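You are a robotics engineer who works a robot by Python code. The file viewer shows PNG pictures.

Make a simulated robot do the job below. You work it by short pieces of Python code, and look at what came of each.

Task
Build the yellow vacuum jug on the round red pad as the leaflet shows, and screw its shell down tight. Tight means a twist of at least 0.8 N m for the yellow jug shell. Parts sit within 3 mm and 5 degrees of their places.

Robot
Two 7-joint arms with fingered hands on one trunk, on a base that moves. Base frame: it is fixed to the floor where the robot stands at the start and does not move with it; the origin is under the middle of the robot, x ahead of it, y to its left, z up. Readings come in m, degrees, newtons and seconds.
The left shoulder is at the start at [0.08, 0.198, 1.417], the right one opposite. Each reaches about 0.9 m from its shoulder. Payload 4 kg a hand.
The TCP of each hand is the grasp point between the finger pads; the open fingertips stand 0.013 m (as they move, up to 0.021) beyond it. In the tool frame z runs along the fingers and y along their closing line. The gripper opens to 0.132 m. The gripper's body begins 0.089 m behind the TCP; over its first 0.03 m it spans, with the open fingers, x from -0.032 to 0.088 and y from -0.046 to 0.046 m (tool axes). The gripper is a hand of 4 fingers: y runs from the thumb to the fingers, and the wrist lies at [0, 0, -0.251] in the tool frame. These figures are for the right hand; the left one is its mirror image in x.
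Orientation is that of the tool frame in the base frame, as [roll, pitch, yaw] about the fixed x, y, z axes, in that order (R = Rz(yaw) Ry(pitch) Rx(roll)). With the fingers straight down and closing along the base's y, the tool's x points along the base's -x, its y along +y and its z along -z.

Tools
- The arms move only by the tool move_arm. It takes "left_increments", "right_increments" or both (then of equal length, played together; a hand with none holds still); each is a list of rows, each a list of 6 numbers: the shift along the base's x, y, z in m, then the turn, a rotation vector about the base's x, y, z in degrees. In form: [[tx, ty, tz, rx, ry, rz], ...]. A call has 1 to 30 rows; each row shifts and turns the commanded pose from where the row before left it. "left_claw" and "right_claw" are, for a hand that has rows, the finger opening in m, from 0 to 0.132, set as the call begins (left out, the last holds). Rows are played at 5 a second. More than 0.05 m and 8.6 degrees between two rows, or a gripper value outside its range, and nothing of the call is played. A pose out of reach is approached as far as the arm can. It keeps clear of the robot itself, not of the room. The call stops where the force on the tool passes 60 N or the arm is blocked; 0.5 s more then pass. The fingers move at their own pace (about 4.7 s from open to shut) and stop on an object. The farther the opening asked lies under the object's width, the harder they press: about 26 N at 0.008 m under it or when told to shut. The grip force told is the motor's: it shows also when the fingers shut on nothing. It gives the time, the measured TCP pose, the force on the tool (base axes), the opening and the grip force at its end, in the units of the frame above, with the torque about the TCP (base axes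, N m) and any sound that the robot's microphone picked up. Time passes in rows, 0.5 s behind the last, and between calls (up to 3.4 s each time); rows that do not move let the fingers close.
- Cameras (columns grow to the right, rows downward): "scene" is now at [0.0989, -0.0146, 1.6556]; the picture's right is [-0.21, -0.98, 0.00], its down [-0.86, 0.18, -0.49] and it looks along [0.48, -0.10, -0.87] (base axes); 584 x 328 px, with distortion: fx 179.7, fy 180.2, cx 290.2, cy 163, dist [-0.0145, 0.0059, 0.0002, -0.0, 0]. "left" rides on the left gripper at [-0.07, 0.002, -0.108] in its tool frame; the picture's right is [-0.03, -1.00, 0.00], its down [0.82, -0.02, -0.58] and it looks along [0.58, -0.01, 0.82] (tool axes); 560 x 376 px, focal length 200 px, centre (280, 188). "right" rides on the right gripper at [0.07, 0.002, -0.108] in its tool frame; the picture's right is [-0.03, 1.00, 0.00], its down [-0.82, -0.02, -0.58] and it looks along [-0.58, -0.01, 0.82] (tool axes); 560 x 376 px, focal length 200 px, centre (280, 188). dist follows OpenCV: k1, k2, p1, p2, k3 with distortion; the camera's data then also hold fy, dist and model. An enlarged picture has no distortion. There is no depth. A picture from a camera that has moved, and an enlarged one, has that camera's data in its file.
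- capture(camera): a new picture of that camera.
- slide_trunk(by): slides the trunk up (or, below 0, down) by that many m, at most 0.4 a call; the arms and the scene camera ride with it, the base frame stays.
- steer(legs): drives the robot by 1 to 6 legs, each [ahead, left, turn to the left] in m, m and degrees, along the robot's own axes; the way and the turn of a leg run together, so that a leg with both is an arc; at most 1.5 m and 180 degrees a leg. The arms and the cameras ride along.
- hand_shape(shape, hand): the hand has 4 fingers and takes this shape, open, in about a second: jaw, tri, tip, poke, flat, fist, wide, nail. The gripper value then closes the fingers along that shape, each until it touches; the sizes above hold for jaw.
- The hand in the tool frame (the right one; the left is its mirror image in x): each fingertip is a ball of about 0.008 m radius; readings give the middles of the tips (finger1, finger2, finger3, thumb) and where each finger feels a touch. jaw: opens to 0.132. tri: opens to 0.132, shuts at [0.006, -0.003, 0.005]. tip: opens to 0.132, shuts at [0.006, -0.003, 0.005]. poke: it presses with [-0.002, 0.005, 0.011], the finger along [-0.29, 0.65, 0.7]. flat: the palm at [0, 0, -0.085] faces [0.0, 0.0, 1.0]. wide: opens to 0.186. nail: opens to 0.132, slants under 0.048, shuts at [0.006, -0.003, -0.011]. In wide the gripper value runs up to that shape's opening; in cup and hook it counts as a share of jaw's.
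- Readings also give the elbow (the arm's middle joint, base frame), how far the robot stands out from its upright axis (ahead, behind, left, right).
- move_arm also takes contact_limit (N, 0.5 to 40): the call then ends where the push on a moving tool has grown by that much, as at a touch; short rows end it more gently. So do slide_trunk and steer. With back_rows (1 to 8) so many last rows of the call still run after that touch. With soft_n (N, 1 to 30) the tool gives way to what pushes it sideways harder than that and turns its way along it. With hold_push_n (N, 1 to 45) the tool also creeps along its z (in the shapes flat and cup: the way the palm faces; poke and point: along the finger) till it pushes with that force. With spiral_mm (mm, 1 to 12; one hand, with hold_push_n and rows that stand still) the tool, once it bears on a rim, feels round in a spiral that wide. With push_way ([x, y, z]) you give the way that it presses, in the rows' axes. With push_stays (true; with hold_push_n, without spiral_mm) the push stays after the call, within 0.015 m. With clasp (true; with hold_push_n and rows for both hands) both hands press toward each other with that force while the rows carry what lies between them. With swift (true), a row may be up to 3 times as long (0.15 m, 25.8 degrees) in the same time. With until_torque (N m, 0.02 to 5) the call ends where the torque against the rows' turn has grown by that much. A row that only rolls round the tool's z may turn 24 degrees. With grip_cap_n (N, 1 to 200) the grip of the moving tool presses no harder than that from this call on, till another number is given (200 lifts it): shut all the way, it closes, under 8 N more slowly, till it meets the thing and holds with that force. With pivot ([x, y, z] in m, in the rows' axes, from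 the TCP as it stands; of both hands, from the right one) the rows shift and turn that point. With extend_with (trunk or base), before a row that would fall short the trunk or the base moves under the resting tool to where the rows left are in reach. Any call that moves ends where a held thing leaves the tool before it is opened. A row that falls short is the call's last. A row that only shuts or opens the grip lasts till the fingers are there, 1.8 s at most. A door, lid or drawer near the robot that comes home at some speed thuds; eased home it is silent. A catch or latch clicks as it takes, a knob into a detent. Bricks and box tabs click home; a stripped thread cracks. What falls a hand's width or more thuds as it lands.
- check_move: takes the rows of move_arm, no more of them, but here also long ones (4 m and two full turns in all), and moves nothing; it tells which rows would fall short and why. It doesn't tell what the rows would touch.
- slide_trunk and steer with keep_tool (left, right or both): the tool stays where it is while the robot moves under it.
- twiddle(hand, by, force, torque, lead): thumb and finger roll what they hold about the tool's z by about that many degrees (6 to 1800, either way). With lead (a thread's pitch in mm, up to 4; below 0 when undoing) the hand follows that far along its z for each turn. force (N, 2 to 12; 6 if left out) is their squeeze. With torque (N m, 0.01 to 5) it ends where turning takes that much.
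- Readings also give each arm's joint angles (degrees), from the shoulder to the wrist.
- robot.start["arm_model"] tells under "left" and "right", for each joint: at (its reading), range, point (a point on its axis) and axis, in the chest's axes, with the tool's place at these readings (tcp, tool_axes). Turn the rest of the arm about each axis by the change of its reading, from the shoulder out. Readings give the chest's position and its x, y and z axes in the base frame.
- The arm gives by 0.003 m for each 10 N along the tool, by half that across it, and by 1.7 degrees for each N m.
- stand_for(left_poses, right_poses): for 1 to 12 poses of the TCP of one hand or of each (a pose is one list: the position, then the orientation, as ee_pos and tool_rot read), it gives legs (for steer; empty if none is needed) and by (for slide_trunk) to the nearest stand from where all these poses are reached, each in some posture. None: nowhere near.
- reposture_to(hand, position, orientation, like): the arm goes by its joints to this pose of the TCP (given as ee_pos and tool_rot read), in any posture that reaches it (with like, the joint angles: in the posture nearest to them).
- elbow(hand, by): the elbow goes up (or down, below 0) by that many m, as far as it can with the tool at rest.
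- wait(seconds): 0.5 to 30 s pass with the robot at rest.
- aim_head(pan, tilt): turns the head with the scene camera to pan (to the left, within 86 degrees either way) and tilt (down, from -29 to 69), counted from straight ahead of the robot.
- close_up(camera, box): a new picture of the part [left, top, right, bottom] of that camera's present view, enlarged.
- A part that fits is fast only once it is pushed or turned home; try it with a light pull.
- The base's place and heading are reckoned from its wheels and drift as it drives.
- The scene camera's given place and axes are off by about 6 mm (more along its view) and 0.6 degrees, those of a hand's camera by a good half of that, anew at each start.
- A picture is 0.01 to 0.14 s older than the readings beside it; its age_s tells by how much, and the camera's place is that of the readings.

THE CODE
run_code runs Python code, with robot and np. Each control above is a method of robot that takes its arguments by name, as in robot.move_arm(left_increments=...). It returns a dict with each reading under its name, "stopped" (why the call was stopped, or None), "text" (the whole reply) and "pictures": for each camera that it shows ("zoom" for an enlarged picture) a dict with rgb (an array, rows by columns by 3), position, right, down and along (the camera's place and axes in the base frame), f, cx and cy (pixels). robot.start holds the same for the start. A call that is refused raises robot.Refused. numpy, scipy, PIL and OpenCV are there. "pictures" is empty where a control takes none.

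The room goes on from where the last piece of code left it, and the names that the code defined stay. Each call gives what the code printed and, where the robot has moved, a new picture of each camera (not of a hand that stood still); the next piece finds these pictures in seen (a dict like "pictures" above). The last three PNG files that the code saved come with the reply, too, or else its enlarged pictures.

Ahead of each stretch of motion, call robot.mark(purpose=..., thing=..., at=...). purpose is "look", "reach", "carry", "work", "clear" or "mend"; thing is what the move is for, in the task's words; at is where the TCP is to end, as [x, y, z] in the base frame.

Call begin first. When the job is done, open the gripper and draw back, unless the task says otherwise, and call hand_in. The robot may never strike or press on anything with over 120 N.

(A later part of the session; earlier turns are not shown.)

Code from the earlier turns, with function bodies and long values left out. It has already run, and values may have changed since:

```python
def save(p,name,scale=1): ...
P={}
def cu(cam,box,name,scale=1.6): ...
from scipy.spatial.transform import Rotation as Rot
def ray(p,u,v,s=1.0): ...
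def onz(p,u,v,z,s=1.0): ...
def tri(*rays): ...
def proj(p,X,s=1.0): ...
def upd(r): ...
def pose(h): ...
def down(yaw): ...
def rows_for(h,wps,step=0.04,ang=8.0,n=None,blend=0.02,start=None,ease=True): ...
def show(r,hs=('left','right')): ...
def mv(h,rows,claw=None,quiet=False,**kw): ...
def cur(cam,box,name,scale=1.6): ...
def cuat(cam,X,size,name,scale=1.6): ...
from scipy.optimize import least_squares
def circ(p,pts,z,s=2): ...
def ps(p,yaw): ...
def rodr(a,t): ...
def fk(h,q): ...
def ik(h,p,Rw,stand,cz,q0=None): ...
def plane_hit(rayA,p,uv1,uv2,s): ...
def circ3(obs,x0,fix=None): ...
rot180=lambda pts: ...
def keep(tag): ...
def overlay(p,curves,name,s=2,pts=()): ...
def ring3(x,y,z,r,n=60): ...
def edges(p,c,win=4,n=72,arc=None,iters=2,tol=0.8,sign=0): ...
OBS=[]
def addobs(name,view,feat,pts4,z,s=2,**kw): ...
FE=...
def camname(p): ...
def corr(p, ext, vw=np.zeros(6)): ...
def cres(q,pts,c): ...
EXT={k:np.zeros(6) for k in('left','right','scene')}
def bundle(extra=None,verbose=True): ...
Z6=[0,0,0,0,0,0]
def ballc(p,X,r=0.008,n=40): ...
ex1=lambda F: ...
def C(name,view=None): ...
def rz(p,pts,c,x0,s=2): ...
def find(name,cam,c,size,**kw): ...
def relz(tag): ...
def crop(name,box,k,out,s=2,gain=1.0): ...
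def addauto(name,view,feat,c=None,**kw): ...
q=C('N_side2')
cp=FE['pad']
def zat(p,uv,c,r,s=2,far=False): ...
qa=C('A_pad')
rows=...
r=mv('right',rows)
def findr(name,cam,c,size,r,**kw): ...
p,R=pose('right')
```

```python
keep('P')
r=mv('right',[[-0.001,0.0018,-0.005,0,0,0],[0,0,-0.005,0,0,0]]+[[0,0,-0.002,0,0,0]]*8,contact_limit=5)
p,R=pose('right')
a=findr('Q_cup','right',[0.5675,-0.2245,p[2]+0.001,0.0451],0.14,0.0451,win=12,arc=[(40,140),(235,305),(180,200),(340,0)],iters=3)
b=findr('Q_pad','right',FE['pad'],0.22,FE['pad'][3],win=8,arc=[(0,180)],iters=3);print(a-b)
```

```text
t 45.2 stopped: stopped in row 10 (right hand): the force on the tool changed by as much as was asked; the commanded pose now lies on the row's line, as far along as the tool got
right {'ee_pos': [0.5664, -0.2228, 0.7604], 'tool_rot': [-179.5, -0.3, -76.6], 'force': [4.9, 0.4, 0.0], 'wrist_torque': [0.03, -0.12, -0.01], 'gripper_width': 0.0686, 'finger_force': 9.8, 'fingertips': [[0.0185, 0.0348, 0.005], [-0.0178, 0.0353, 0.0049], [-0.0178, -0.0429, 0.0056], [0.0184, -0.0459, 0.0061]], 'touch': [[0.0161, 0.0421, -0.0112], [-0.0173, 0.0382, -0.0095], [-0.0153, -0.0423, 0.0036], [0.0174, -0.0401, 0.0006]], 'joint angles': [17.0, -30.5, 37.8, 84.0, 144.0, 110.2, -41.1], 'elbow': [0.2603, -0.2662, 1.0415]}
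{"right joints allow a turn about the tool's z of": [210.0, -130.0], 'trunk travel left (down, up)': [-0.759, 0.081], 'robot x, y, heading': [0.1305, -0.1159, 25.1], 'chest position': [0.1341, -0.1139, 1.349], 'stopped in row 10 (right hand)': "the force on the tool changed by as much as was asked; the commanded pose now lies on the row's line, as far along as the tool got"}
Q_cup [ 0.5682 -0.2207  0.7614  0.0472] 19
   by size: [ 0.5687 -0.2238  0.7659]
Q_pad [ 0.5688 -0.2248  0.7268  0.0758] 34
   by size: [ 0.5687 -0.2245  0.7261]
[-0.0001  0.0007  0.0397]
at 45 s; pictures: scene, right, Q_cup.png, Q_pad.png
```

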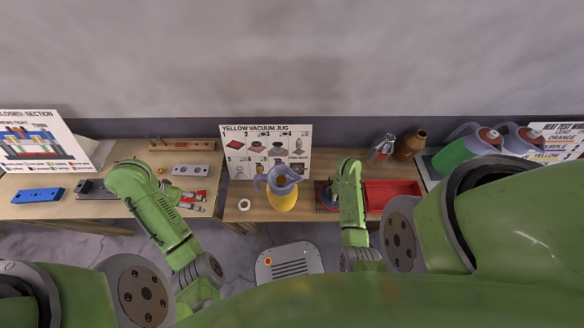

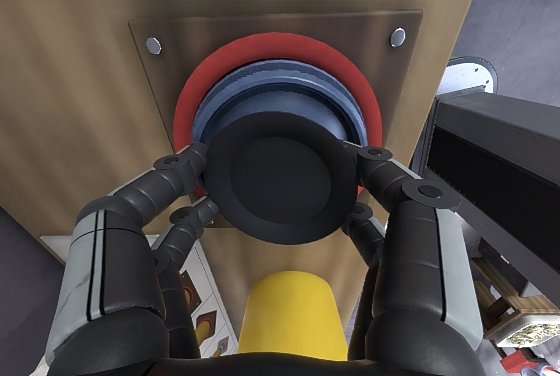

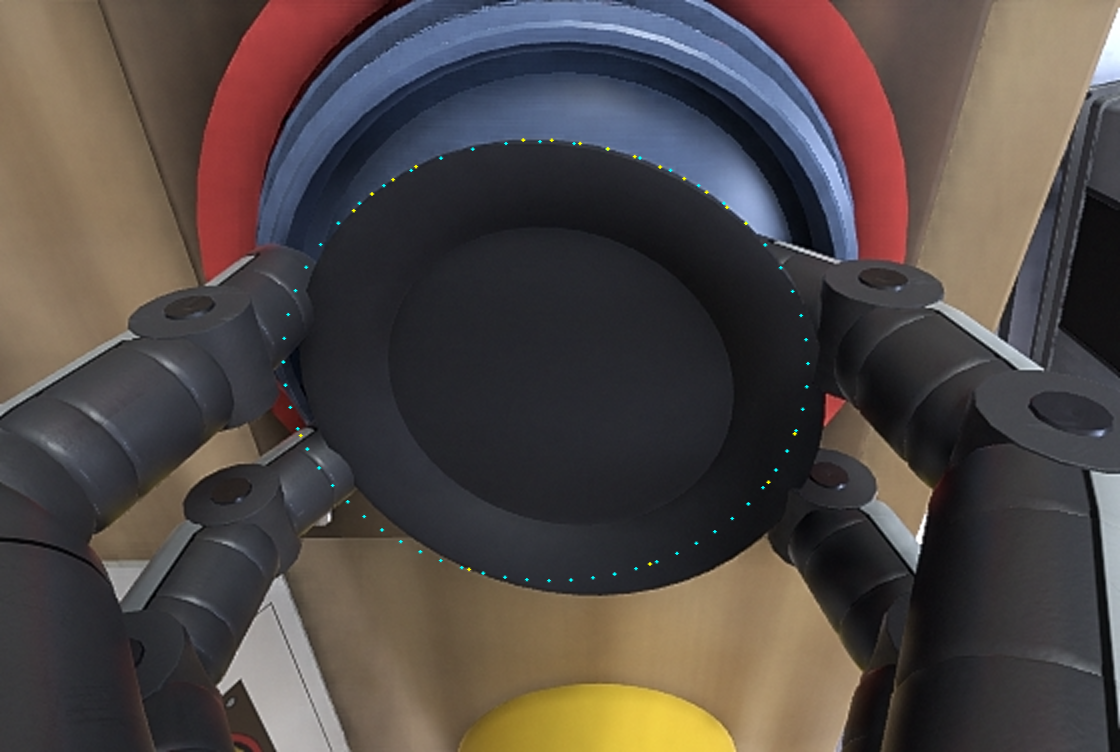

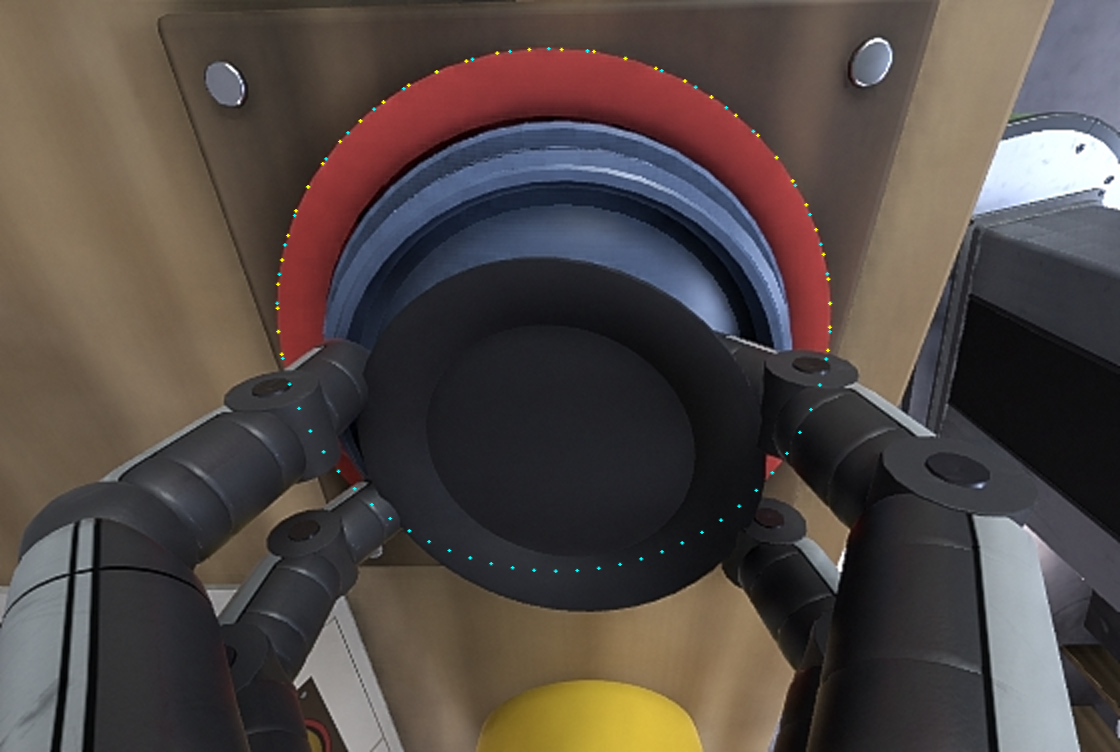

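```python
def tilted(q,rings,x0,s=2):
    # rings: list of (pts, r, dz along the axis); returns centre and axis
    def f(x):
        n=np.array([x[3],x[4],1.]);n/=np.linalg.norm(n);res=[]
        for pts,r,dz in rings:
            c=x[:3]+n*dz
            for u,v in pts:
                o,d=ray(q,u,v,s);X=o+d*((c-o)@n)/(d@n);res.append((np.linalg.norm(X-c)-r)*1000)
        return res
    sol=least_squares(f,np.r_[x0,0,0],x_scale=[1e-3]*3+[0.02]*2);n=np.array([sol.x[3],sol.x[4],1.]);n/=np.linalg.norm(n)
    return sol.x[:3],n,round(float(np.std(sol.fun)),3)
c,n,e=tilted(C('Q_cup'),[([(301,355),(353,210),(440,156),(535,141),(660,166),(745,222),(825,410),(750,540),(590,595),(470,568),(380,505),(325,440)],0.0451,0),([(389,360),(545,227),(734,390),(585,524),(670,268),(440,462)],0.0314,-0.0064)],[0.568,-0.224,0.765])
print(c,n,e,'foot',c-0.0155*n)
c,n,e=tilted(C('P_cup'),[([(296,350),(360,191),(445,139),(545,122),(660,146),(723,187),(803,340),(720,504),(555,560),(460,544),(400,515),(318,431)],0.0451,0),([(385,350),(548,206),(717,350),(553,492),(660,240),(440,455)],0.0314,-0.0064)],[0.568,-0.224,0.785])
print(c,n,e,'foot',c-0.0155*n)
cuat('scene',[0.567,-0.224,0.75],0.14,'Q_s',2)
crop('L_cup',(300,180,800,340),4,'t1',gain=3.5)
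crop('s9',(300,60,520,230),8,'t2',gain=2)
```

```text
[ 0.5681 -0.2242  0.7678] [0.174  0.0129 0.9847] 0.386 foot [ 0.5654 -0.2244  0.7525]
[ 0.568  -0.2261  0.7819] [-0.0045 -0.023   0.9997] 0.206 foot [ 0.5681 -0.2257  0.7665]
at 45 s; pictures: Q_s.png, t1.png, t2.png
```

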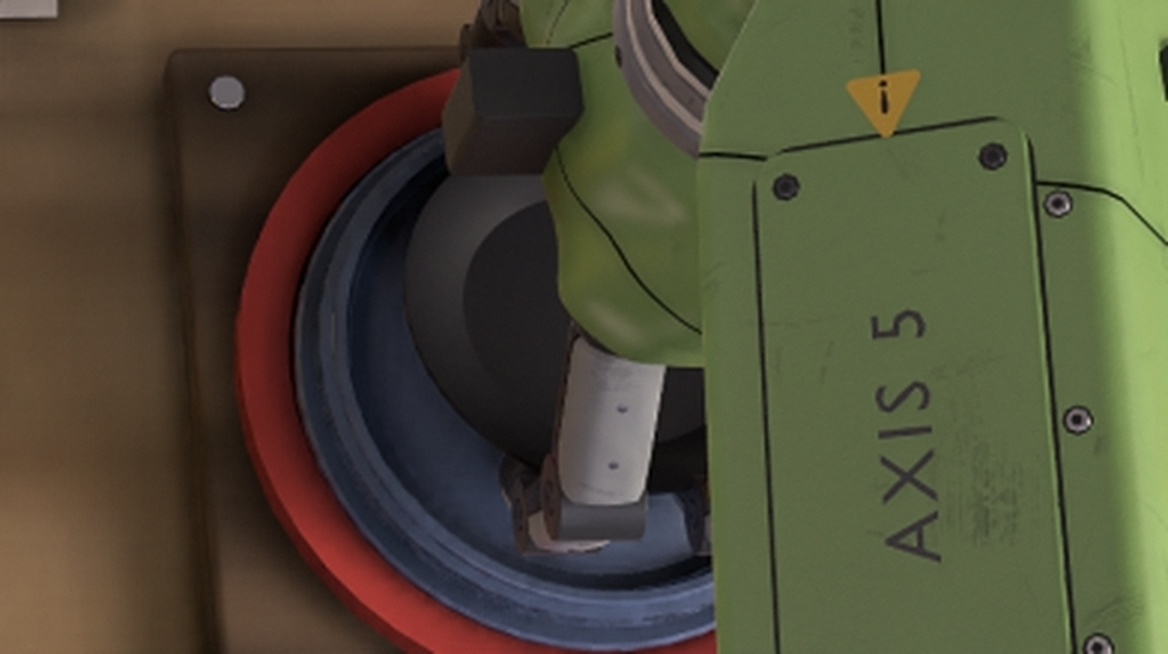

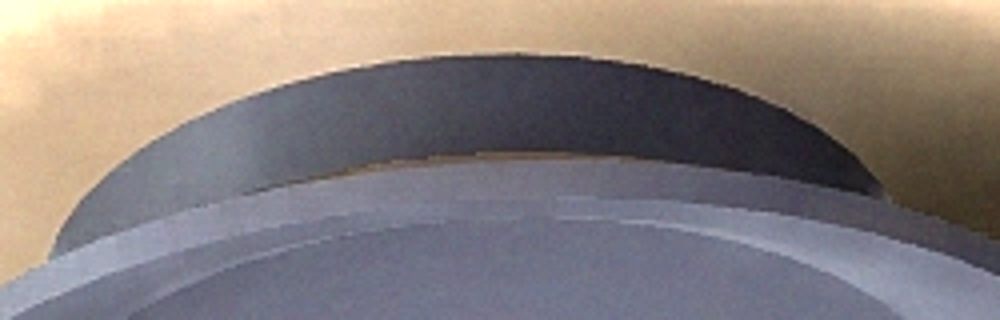

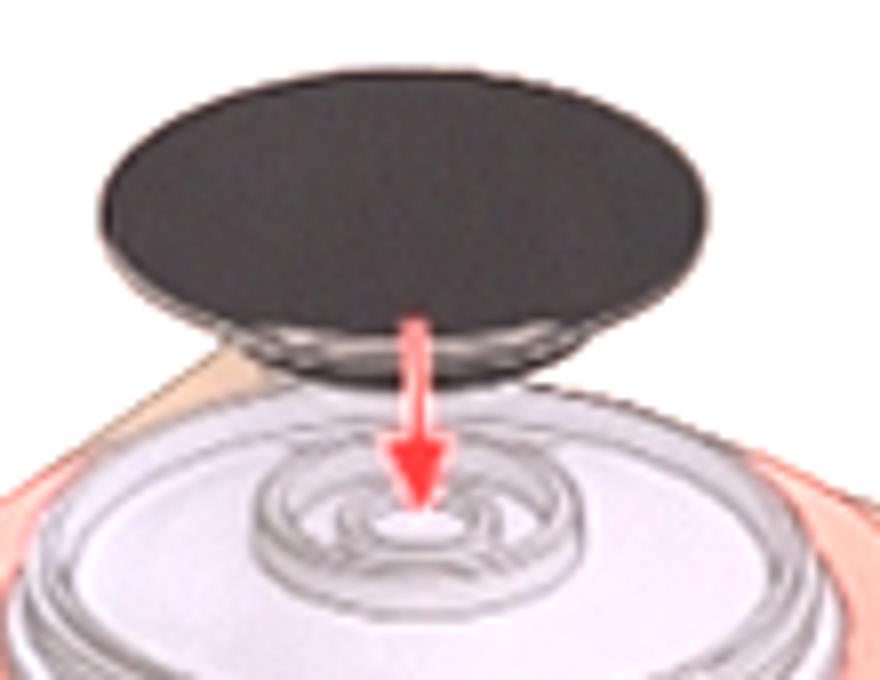

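```python
robot.mark(purpose='clear',thing='black rubber cup',at=[0.566,-0.223,0.762])
r=mv('right',[[0,0,0.001,0,0,0],Z6,Z6],claw=0.105)
a=findr('R_cup','right',[0.568,-0.2245,0.763,0.0451],0.14,0.0451,win=14,iters=4)
b=findr('R_pad','right',FE['pad'],0.22,FE['pad'][3],win=8,arc=[(10,170)],iters=3);print(a-b)
```

```text
t 46.3 stopped: None
right {'ee_pos': [0.5625, -0.2253, 0.7611], 'tool_rot': [-179.7, -0.4, -76.7], 'force': [0.6, 0.8, 0.2], 'mean force': [1.33, 0.54, -0.11], 'wrist_torque': [0.01, 0.07, 0.04], 'gripper_width': 0.0946, 'finger_force': 0.0, 'fingertips': [[0.0178, 0.056, 0.0058], [-0.0181, 0.0552, 0.0046], [-0.0185, -0.0616, 0.0055], [0.0191, -0.0635, 0.0044]], 'joint angles': [17.0, -30.8, 37.8, 84.1, 143.8, 110.5, -41.3], 'elbow': [0.2563, -0.2629, 1.0426]}
{"right joints allow a turn about the tool's z of": [210.0, -130.0], 'trunk travel left (down, up)': [-0.759, 0.081], 'robot x, y, heading': [0.1304, -0.116, 25.1], 'chest position': [0.1321, -0.1147, 1.3491]}
R_cup [ 0.567  -0.2249  0.763   0.0445] 62
   by size: [ 0.5669 -0.224   0.7616]
R_pad [ 0.5685 -0.224   0.7268  0.076 ] 32
   by size: [ 0.5685 -0.224   0.7266]
[-0.0016  0.      0.035 ]
at 47 s; pictures: scene, right, R_cup.png, R_pad.png
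```

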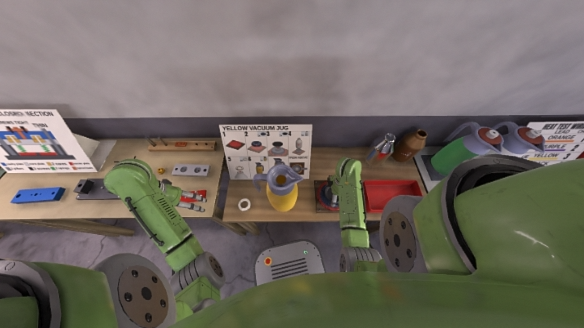

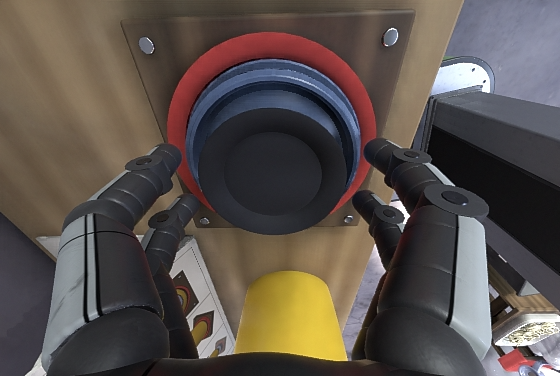

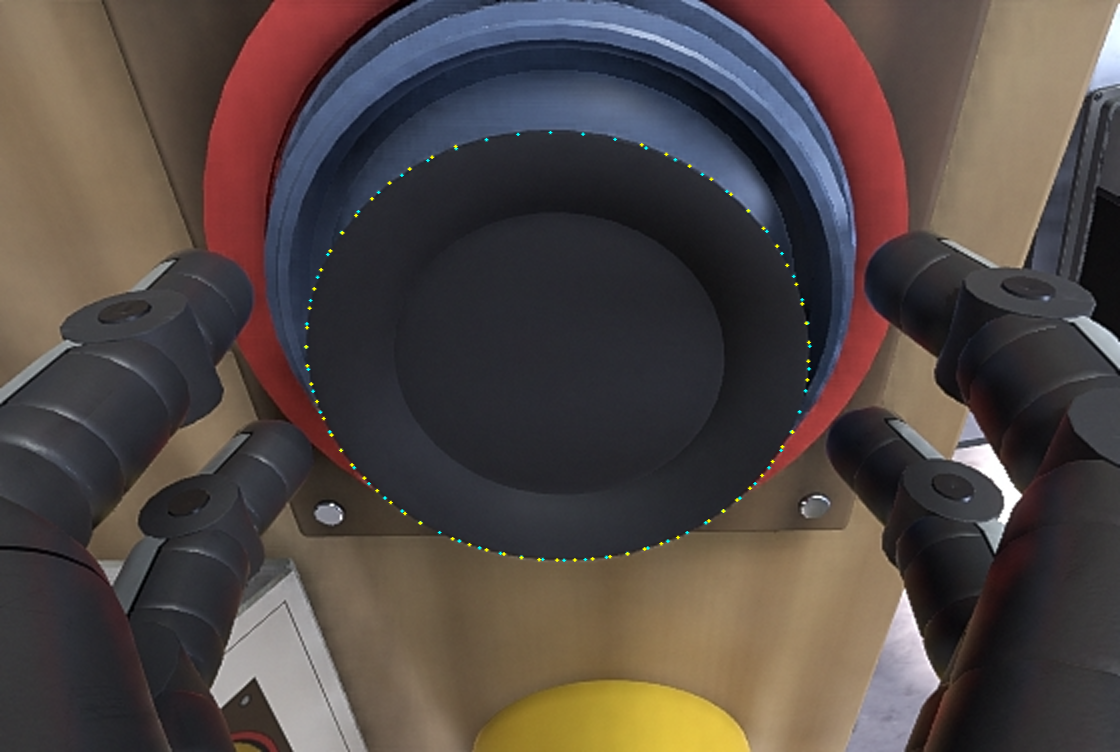

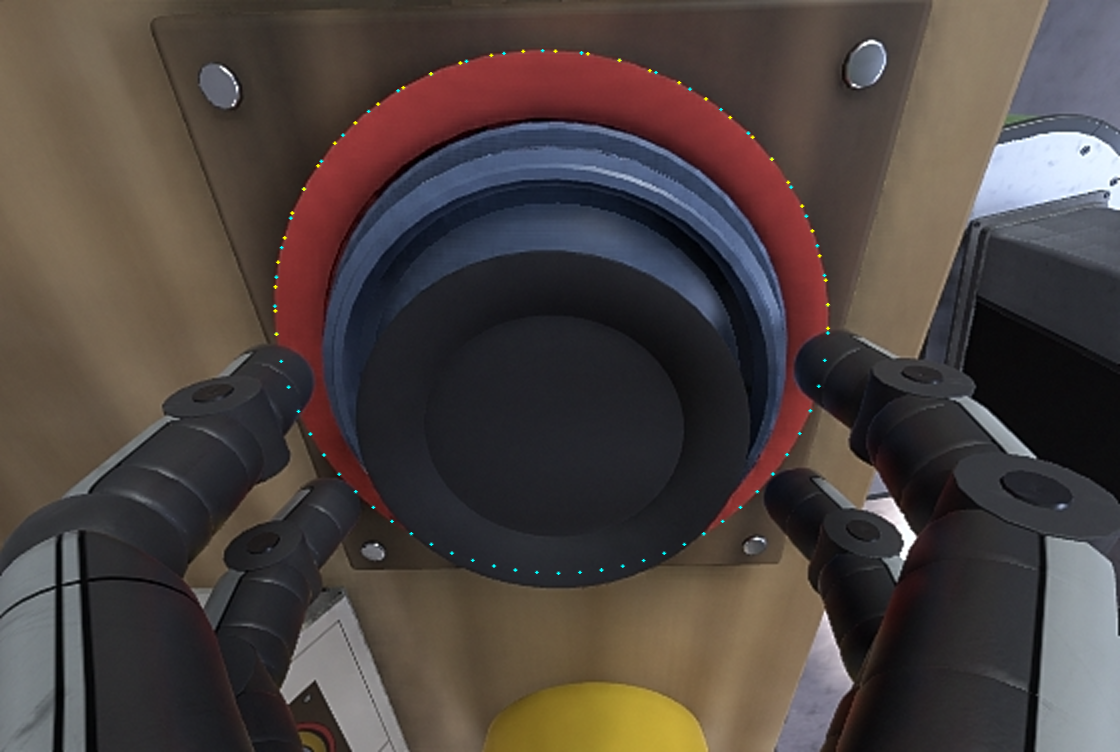

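```python
keep('R')
q=C('R_cup');pts,_=edges(q,[0.567,-0.224,0.7616,0.0451],win=5,tol=2);pts2,_=edges(q,[0.567,-0.224,0.7552,0.0314],win=5,tol=1)
print(tilted(q,[(pts,0.0451,0),(pts2,0.0314,-0.0064)],[0.567,-0.224,0.76],s=1))
z=cu('right',[160,25,385,190],'R_edge',2);z['cam']='right'
q=C('R_edge');pts,cp=edges(q,[0.5685,-0.224,0.7268,0.076],win=6,arc=[(5,175)]);print(cp)
overlay(q,[ring3(*cp),ring3(cp[0],cp[1],0.7249,0.0646,120),ring3(cp[0],cp[1],0.7282,0.0638,120)],'R_edge')
```

```text
(array([ 0.5669, -0.2238,  0.7614]), array([ 0.0026, -0.0036,  1.    ]), 0.188)
[ 0.5685 -0.224   0.7268  0.076 ]
at 47 s; pictures: R_edge.png
```

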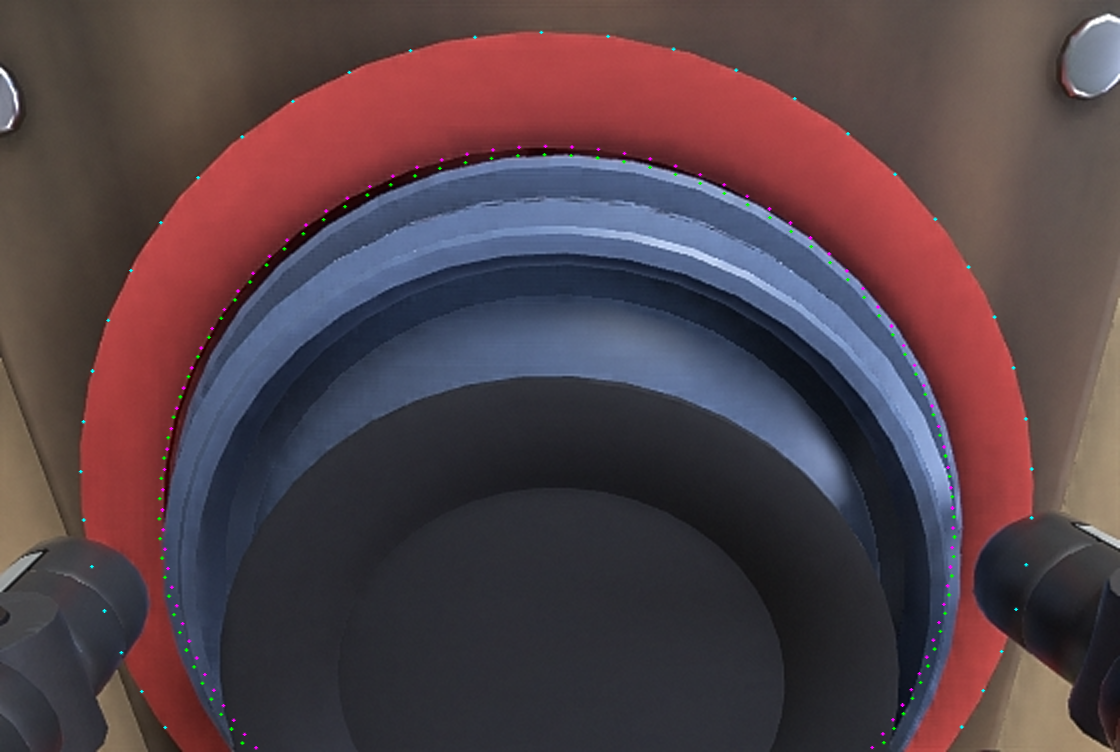

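```python
addobs('B_liner','B','mouth',[(47,425),(100,390),(190,412),(279,495),(232,522),(130,497)],0.915,win=3)
addobs('A_liner','A','mouth',[(398,718),(455,700),(531,727),(470,748)],0.915,win=2.5)
FE['mouth']=[0.8286,-0.428,0.915,0.02]
bundle(ex1,verbose=False);print(FE['mouth'])
def prof(q,pts,c,s=2):
    out=[]
    for u,v in pts:
        o,d=ray(q,u,v,s);t=((c[:2]-o[:2])@d[:2])/(d[:2]@d[:2]);X=o+t*d;out.append((round(float(np.linalg.norm(X[:2]-c[:2])),4),round(float(X[2]),4)))
    return out
cl=FE['mouth'];q=C('A_liner')
print(prof(q,[(735,180),(722,290),(688,480),(680,525),(600,630),(555,690),(538,735),(470,165),(420,320),(372,440),(364,480),(378,600),(387,690)],cl))
print(zat(q,(515,403),cl,0.052),zat(q,(510,420),cl,0.051),zat(q,(478,625),cl,0.026),zat(q,(605,113),cl,0.052),zat(q,(610,72),cl,0.045))
LP=[(0.0,0.031),(0.007,0.045),(0.02,0.052),(0.145,0.052),(0.195,0.026),(cl[2]-0.703,0.0225)]
overlay(q,[ring3(cl[0],cl[1],0.703+h,r) for h,r in LP],'t1')
overlay(C('B_liner'),[ring3(cl[0],cl[1],0.703+h,r) for h,r in LP],'t2')
cuat('scene',[0.85,-0.49,0.82],0.26,'R_s',2)
```

```text
B_liner mouth 64 [ 0.8391 -0.4354  0.915   0.0196]
A_liner mouth 43 [ 0.8455 -0.4336  0.915   0.0198]
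[ 0.8324 -0.4296  0.9143  0.0192]
[(0.0497, 0.7216), (0.0524, 0.7694), (0.0524, 0.8393), (0.0525, 0.8539), (0.0336, 0.8865), (0.0239, 0.9036), (0.022, 0.9155), (0.0526, 0.737), (0.051, 0.7998), (0.0527, 0.8419), (0.0509, 0.8542), (0.035, 0.8864), (0.0244, 0.909)]
0.8457 0.8506 0.8983 0.7359 0.7118
at 47 s; pictures: t1.png, t2.png, R_s.png
```

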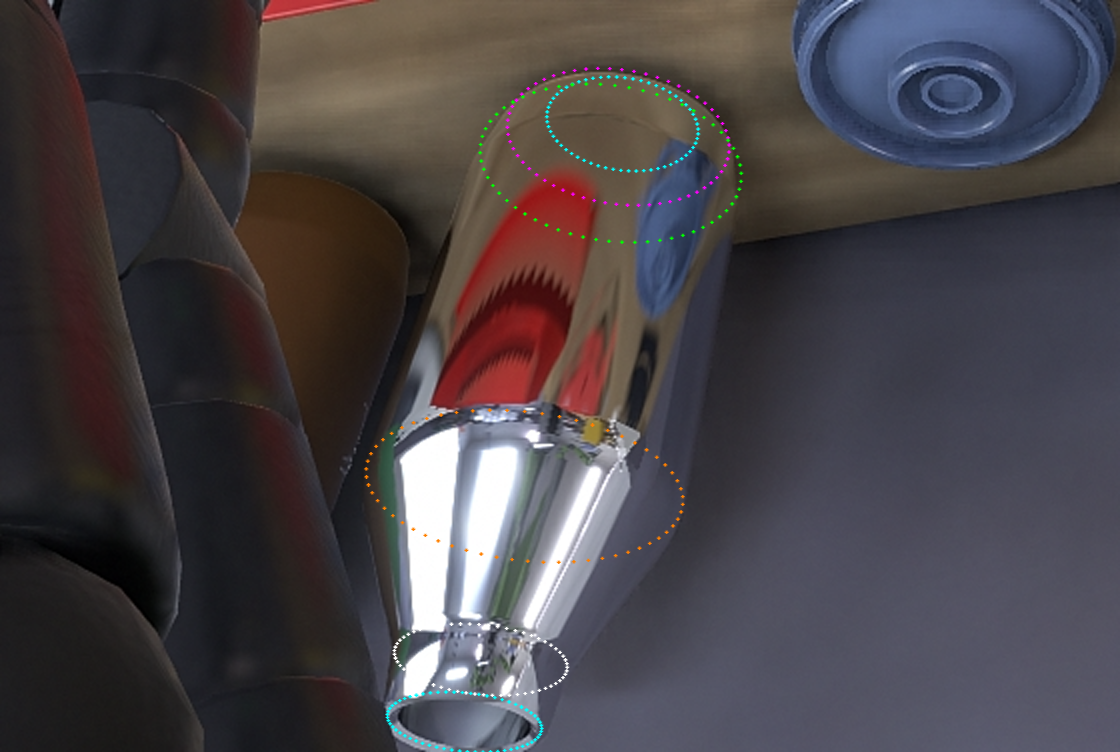

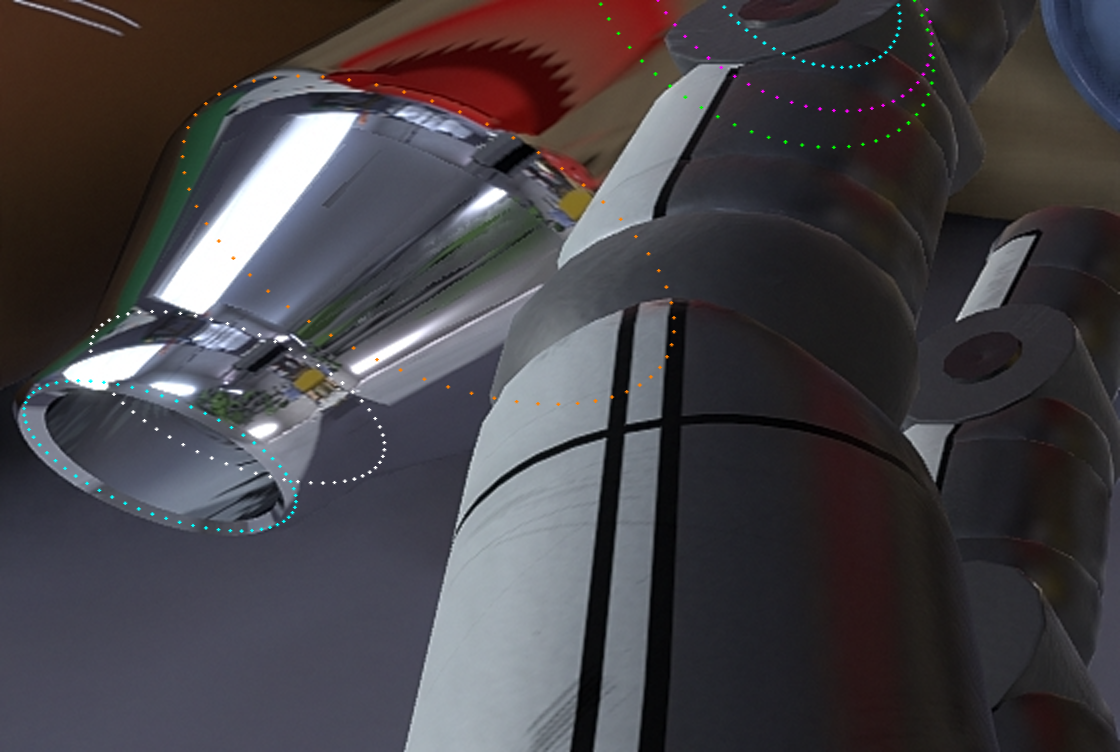

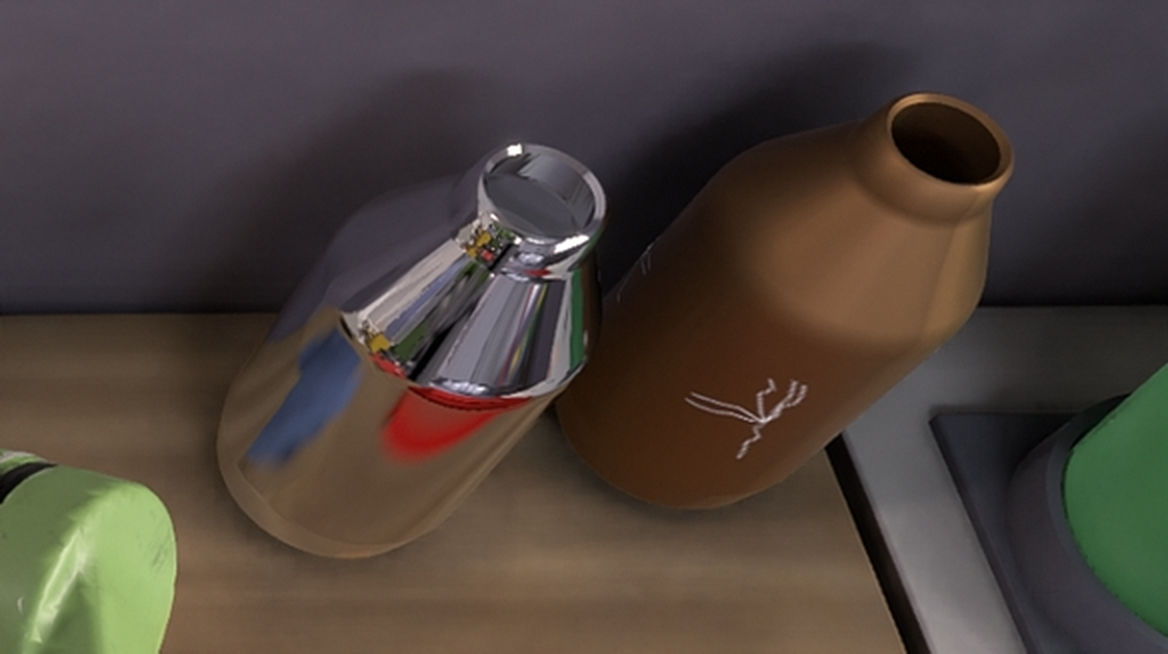

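```python
robot.mark(purpose='reach',thing='silver liner',at=[0.8324,-0.4296,0.840])
rows=rows_for('right',[([0.563,-0.225,0.815],None),([0.70,-0.33,0.945],down(262)),([0.80,-0.405,0.965],down(248)),([0.8324,-0.4296,0.95],down(245))],step=0.04,blend=0.04)
print(len(rows),robot.check_move(right_increments=rows+[[0,0,-0.11,0,0,0]])['text'])
r=mv('right',rows,claw=0.132)
c=find('T_mouth','right',FE['mouth'],0.12,win=12,iters=3)
```

```text
12 every row is in reach
right fingertips at the last pose, as now bent (base frame): [[0.772, -0.42, 0.835], [0.788, -0.388, 0.835], [0.897, -0.439, 0.835], [0.883, -0.473, 0.835]]
t 50.1 stopped: None
right {'ee_pos': [0.835, -0.4289, 0.9481], 'tool_rot': [-180.0, 0.1, -115.0], 'force': [0.1, 0.4, -0.2], 'wrist_torque': [0.02, -0.01, 0.0], 'gripper_width': 0.1315, 'finger_force': 0.0, 'fingertips': [[0.0183, 0.0744, 0.0051], [-0.0178, 0.0741, 0.0053], [-0.0177, -0.0748, 0.0052], [0.0191, -0.0739, 0.0053]], 'joint angles': [41.9, 36.0, 26.9, 39.8, 133.9, 128.7, -38.3], 'elbow': [0.5386, -0.3376, 1.1682]}
{"right joints allow a turn about the tool's z of": [210.0, -140.0], 'trunk travel left (down, up)': [-0.759, 0.081], 'robot x, y, heading': [0.1304, -0.1159, 25.1], 'chest position': [0.1353, -0.1158, 1.3494]}
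T_mouth [ 0.8327 -0.4294  0.9143  0.0217] 32
at 50 s; pictures: scene, right, T_mouth.png
```

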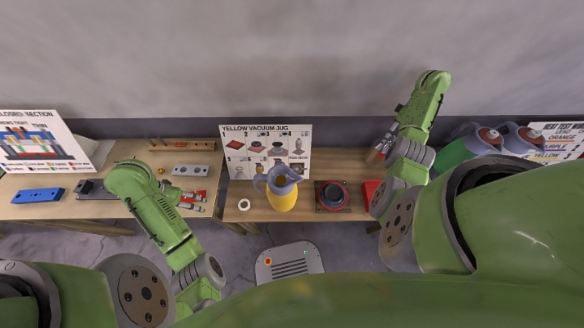

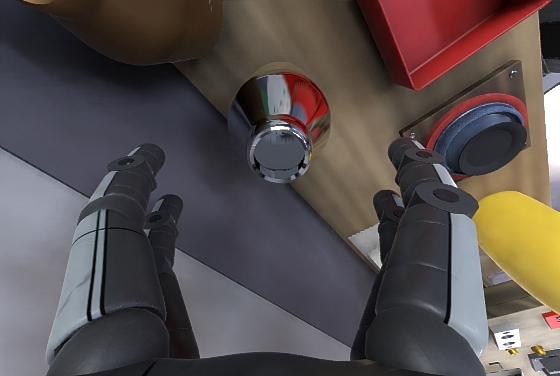

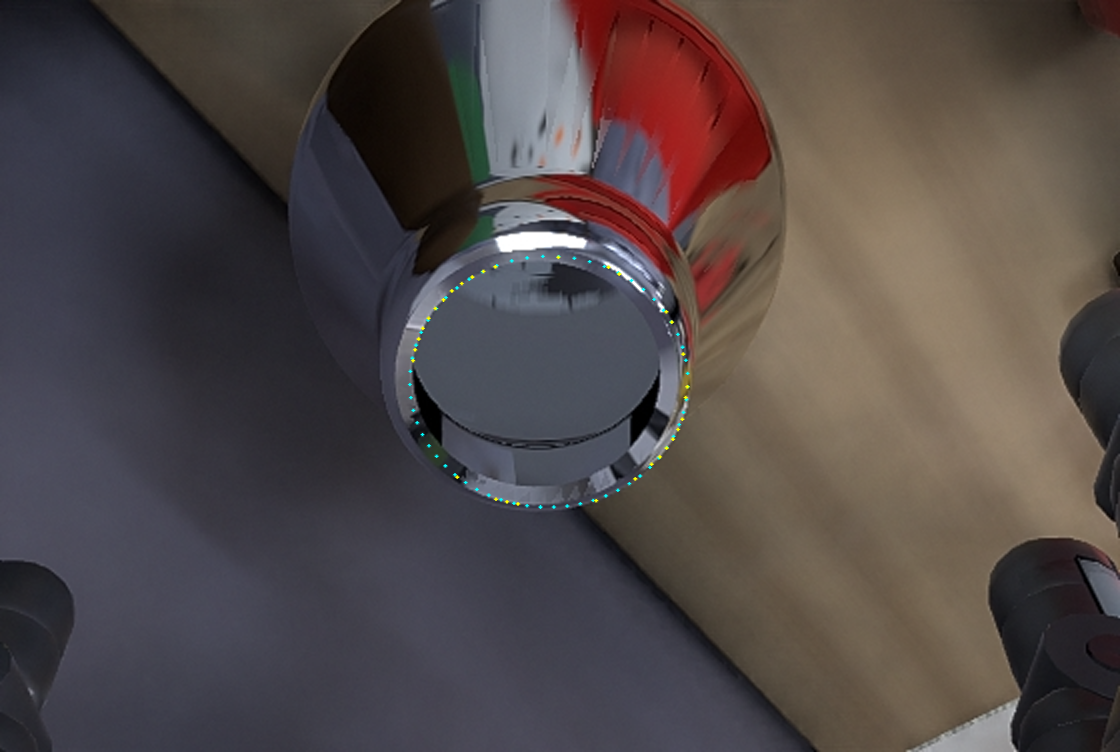

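```python
keep('T')
print(circ(C('T_mouth'),[(413,370),(661,375),(535,257),(538,486),(445,297),(632,445)],0.9143))
addobs('T_mouth','T','mouth',[(413,370),(661,375),(535,257),(538,486),(445,297),(632,445)],0.9143,win=2.5)
cuat('right',[0.567,-0.224,0.74],0.24,'T_pad',2)
addauto('T_pad','T','pad',win=5,iters=3)
addauto('P_pad','P','pad',win=8,arc=[(0,180)],iters=3)
bundle(ex1);q=C('T_pad')
overlay(q,[ring3(*FE['pad']),ring3(0.5668,-0.2247,0.7616,0.0451)],'t1')
cuat('scene',[0.567,-0.224,0.74],0.18,'T_s',2)
```

```text
(array([ 0.8334, -0.4319]), 0.0193, 0.00015)
T_mouth mouth 68 [ 0.836  -0.4305  0.9143  0.0199]
T_pad pad 57 [ 0.5681 -0.225   0.7271  0.0764]
P_pad pad 34 [ 0.5676 -0.2241  0.7271  0.0758]
rms 0.3981457214970461
right [ 2.1451 -2.3463  3.4343] [ 0.0382 -0.1353  0.0896] +- [0.4502 0.7031 0.928 ]
A [ 1.1406 -1.4992 -0.6128] [ 0.07    0.0018 -0.1135]
B [-0.2555  0.1506  0.711 ] [ 0.0733 -0.0218 -0.0019]
C [-0.4885 -0.2434 -0.4784] [-0.0186  0.0528  0.0297]
D [ 0.2391 -0.7129  0.0327] [-0.0498 -0.0014 -0.0127]
E [ 0.     -0.      0.0808] [ 0.0039 -0.0146 -0.    ]
I [ 0.0415 -0.1476  0.0868] [-0.008  -0.0031 -0.0023]
L [-0.0914  0.7222  0.2421] [-0.0241  0.0746 -0.16  ]
N [ 0.4953  0.3826 -0.5974] [ 0.094  -0.0288  0.0462]
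P [ 0.2528 -0.7333  0.4698] [-0.0339 -0.0159 -0.004 ]
T [-0.2155  0.6113 -0.1512] [-0.0261 -0.0314  0.0941]
boss [ 0.7832 -0.2895  0.7313  0.0202] +- [0.0005 0.0004 0.001  0.0001]
bossE [ 0.7795 -0.2918  0.7313  0.0201] +- [0.0009 0.0009 0.001  0.0001]
btop [ 0.7831 -0.2902  0.7209  0.0582] +- [0.0005 0.0005 0.001  0.0002]
cup [ 0.7653 -0.1406  0.7192  0.0451] +- [0.0005 0.0004 0.001  0.0001]
mouth [ 0.8332 -0.431   0.9141  0.0193] +- [0.0006 0.0006 0.001  0.0001]
pad [ 0.5677 -0.2249  0.7274  0.0762] +- [0.0004 0.0004 0.001  0.0001]
at 50 s; pictures: T_pad.png, t1.png, T_s.png
```

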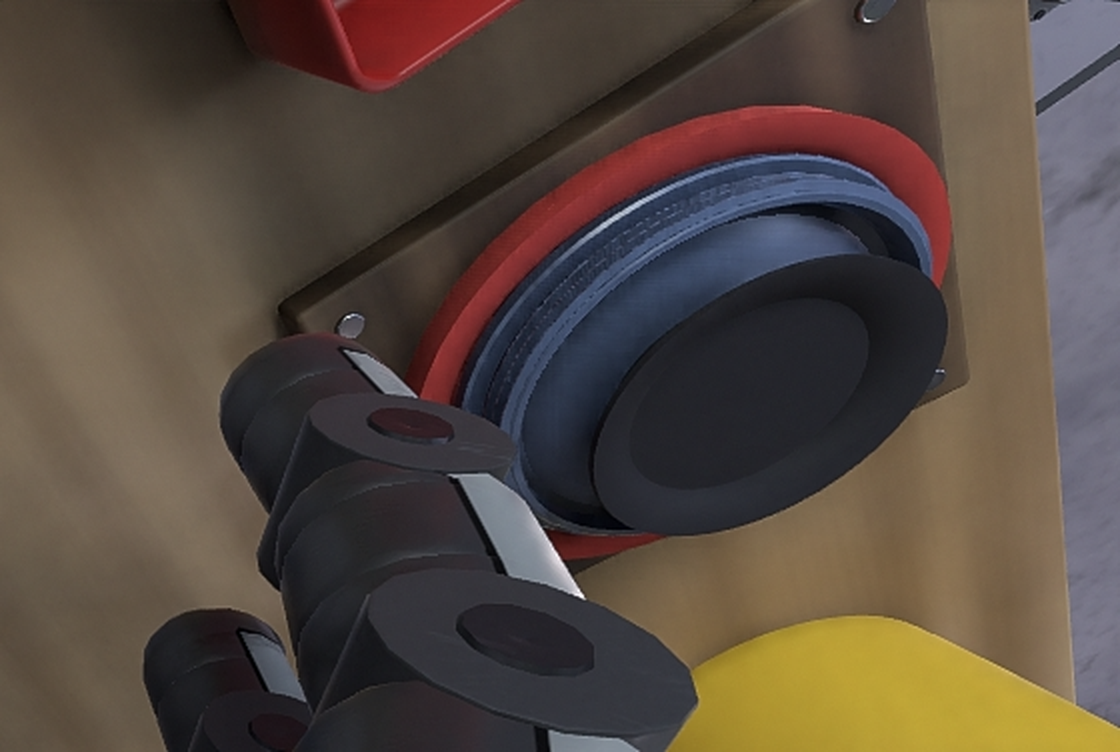

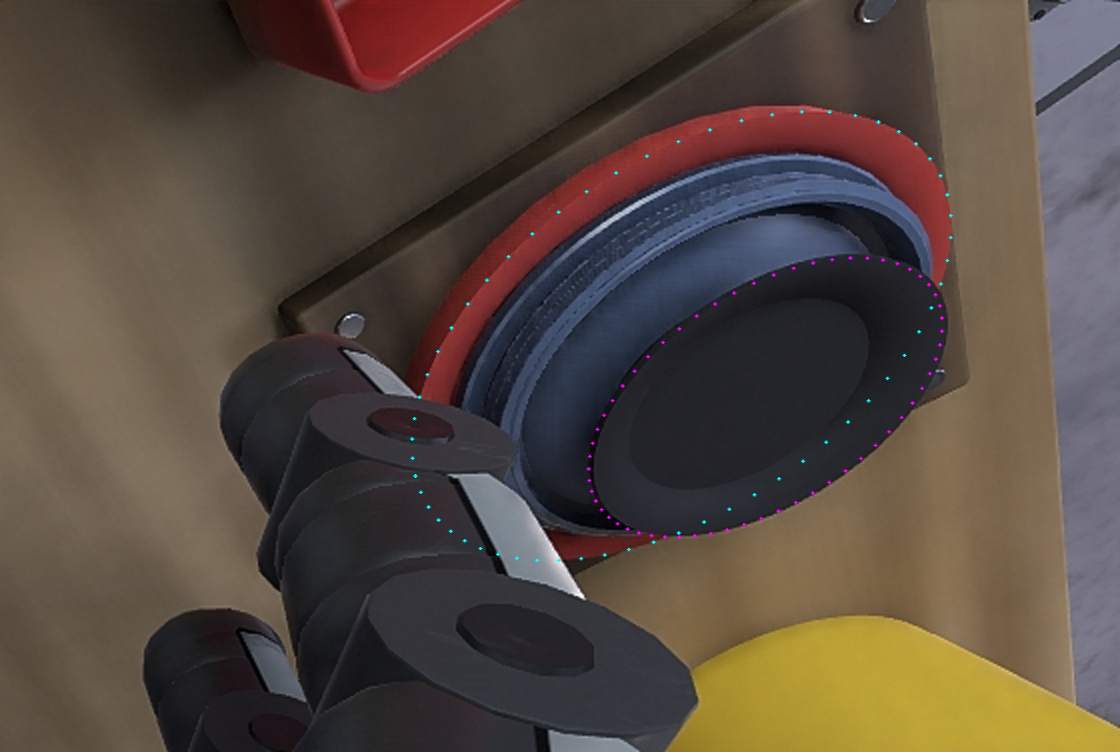

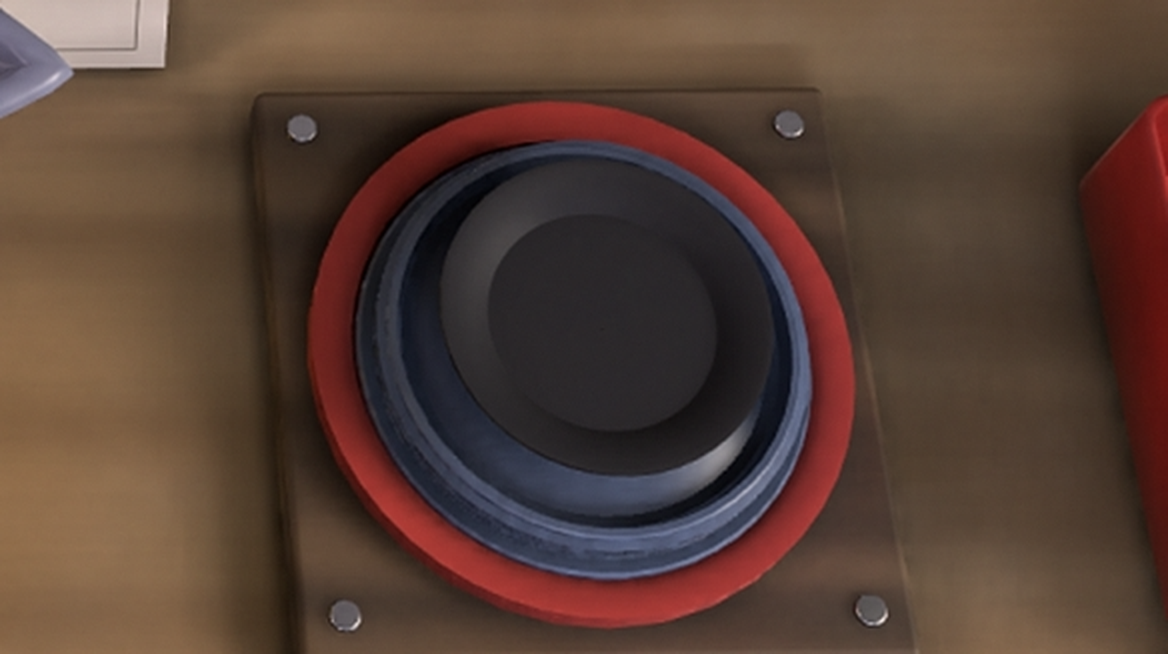

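```python
def tool_from_cam(name):
    p=P[name];h=p['cam'];R=p['tool'][1]
    return np.array(p['position'])-R.apply([0.0704 if h=='right' else -0.0704,0.002,-0.108])
for n in ['T_mouth','T_pad','R_cup','R_pad','R_edge','P_cup','P_pad','N_cup','N_side']: print(n,tool_from_cam(n),P[n]['tool'][0])
cur_p=(tool_from_cam('T_mouth')+pose('right')[0])/2
r=mv('right',rows_for('right',[([0.8314,-0.4305,0.92],down(245)),([0.8314,-0.4305,0.841],down(245))],step=0.022,start=(cur_p,pose('right')[1])),claw=0.12)
cuat('scene',[0.833,-0.431,0.86],0.22,'U_s',2)
```

```text
T_mouth [ 0.8359 -0.4299  0.9467] [ 0.835  -0.4289  0.9481]
T_pad [ 0.8359 -0.4299  0.9467] [ 0.835  -0.4289  0.9481]
R_cup [ 0.5637 -0.2238  0.7604] [ 0.5625 -0.2253  0.7611]
R_pad [ 0.5637 -0.2238  0.7604] [ 0.5625 -0.2253  0.7611]
Traceback (most recent call last):
  File "code50", line 5, in <module>
    for n in ['T_mouth','T_pad','R_cup','R_pad','R_edge','P_cup','P_pad','N_cup','N_side']: print(n,tool_from_cam(n),P[n]['tool'][0])
                                                                                                    ~~~~~~~~~~~~~^^^
  File "code50", line 3, in tool_from_cam
    p=P[name];h=p['cam'];R=p['tool'][1]
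                           ~^^^^^^^^
KeyError: 'tool'
at 50 s; pictures: none, as the robot has not moved
```

```python
rr=robot.capture(camera='right');print([k for k in rr])
cur_p=(tool_from_cam('T_mouth')+pose('right')[0])/2
r=mv('right',rows_for('right',[([0.8314,-0.4305,0.92],down(245)),([0.8314,-0.4305,0.841],down(245))],step=0.022,start=(cur_p,pose('right')[1])),claw=0.12)
cuat('scene',[0.833,-0.431,0.86],0.22,'U_s',2)
```

```text
['stopped', 'text', 'taken', 'pictures']
t 52.3 stopped: None
right {'ee_pos': [0.831, -0.428, 0.841], 'tool_rot': [-180.0, 0.0, -115.0], 'force': [-0.9, -0.6, 0.4], 'wrist_torque': [0.02, 0.02, 0.0], 'gripper_width': 0.1197, 'finger_force': 0.0, 'fingertips': [[0.0177, 0.0679, 0.0054], [-0.0183, 0.0682, 0.0051], [-0.0186, -0.0677, 0.0056], [0.0196, -0.0681, 0.0043]], 'joint angles': [42.1, 40.6, 10.6, 36.3, 146.6, 105.8, -25.8], 'elbow': [0.5373, -0.3402, 1.1444]}
{"right joints allow a turn about the tool's z of": [200.0, -150.0], 'trunk travel left (down, up)': [-0.759, 0.081], 'robot x, y, heading': [0.1304, -0.1159, 25.1], 'chest position': [0.1352, -0.1158, 1.3494]}
at 52 s; pictures: scene, right, U_s.png
```

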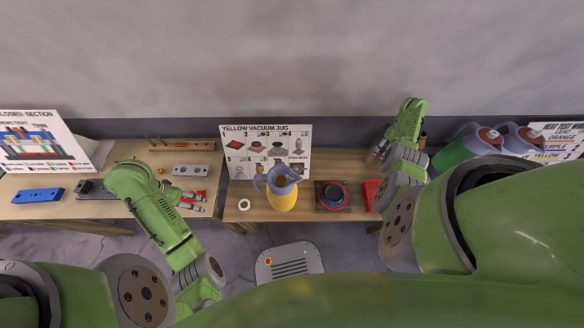

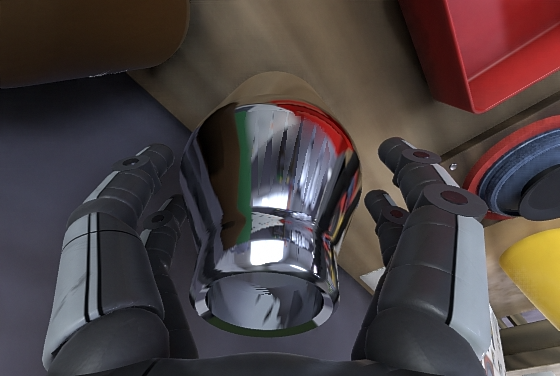

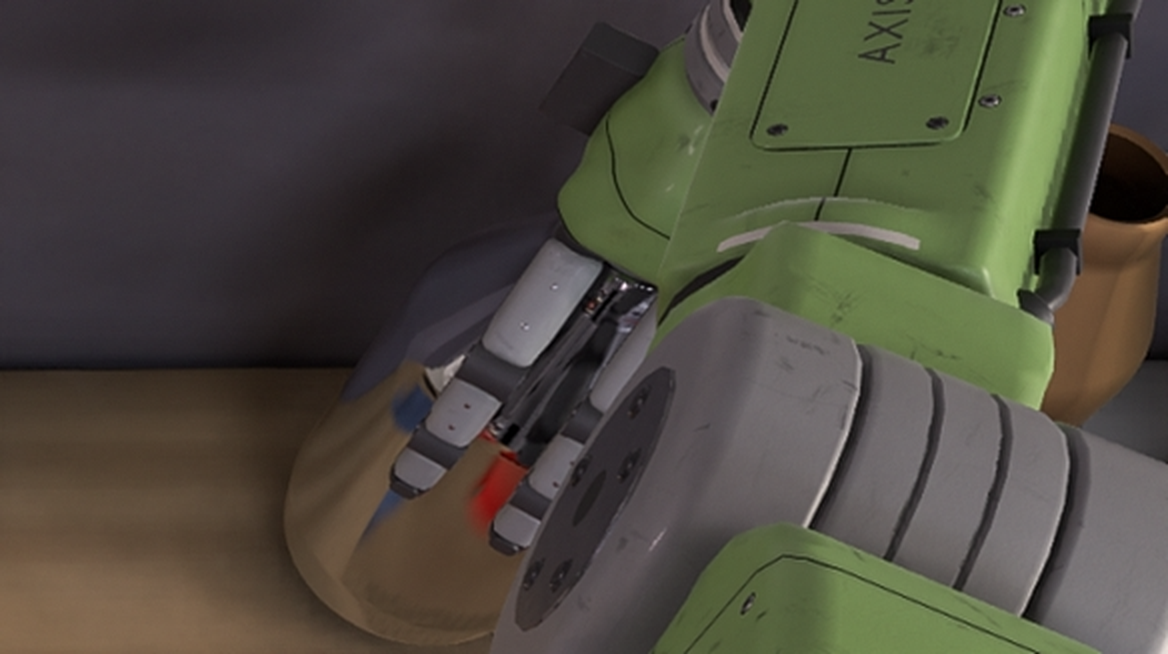

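```python
NOM={}
for h in('left','right'):
    s=robot.start['pictures'][h];R=Rot.from_euler('xyz',robot.start[h+'_tool_rot'],degrees=True).inv()
    NOM[h]=dict(position=R.apply(np.array(s['position'])-robot.start[h+'_ee_pos']),right=R.apply(s['right']),down=R.apply(s['down']),along=R.apply(s['along']));print(h,NOM[h])
FL=np.array([1,-1,-1.])
def TC(p):
    # camera in a hand frame: x = tool x, y = -tool y, z = -tool z (up), origin TCP
    h=p['cam'];q=dict(p)
    for k,v in NOM[h].items(): q[k]=v*FL
    return corr(q,EXT[h])
def cub(cam,box,name):
    z=cu(cam,box,name,2);z['cam']=cam
    if cam!='scene': z['tool']=pose(cam)
    return z
z=cub('right',[150,60,390,350],'U_l');q=TC(z)
sr=dict(seen['right']);sr['cam']='right';c,rr,_=circ(TC(sr),[(205,299),(323,299),(264,271),(264,330)],0.073,1)
pts,c=edges(q,[c[0],c[1],0.073,rr],win=3);o=q['position'];print(c,len(pts),o+(c[:3]-o)*0.0193/c[3])
a=o+(c[:3]-o)*0.0193/c[3]
overlay(q,[ring3(*c),ring3(a[0],a[1],a[2]-0.067,0.052),ring3(a[0],a[1],a[2]-0.178,0.052)],'U_l',pts=pts)
```

```text
left {'position': array([-0.0691,  0.0027, -0.1084]), 'right': array([-0.0248, -0.9997,  0.0043]), 'down': array([ 0.8161, -0.0227, -0.5775]), 'along': array([ 0.5774, -0.0108,  0.8165])}
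right {'position': array([ 0.0705,  0.0019, -0.1081]), 'right': array([-0.0263,  0.9997, -0.0002]), 'down': array([-0.8172, -0.0216, -0.5759]), 'along': array([-0.5757, -0.015 ,  0.8175])}
[0.0025 0.0029 0.073  0.0189] 58 [0.001  0.0031 0.0723]
at 52 s; pictures: U_l.png
```

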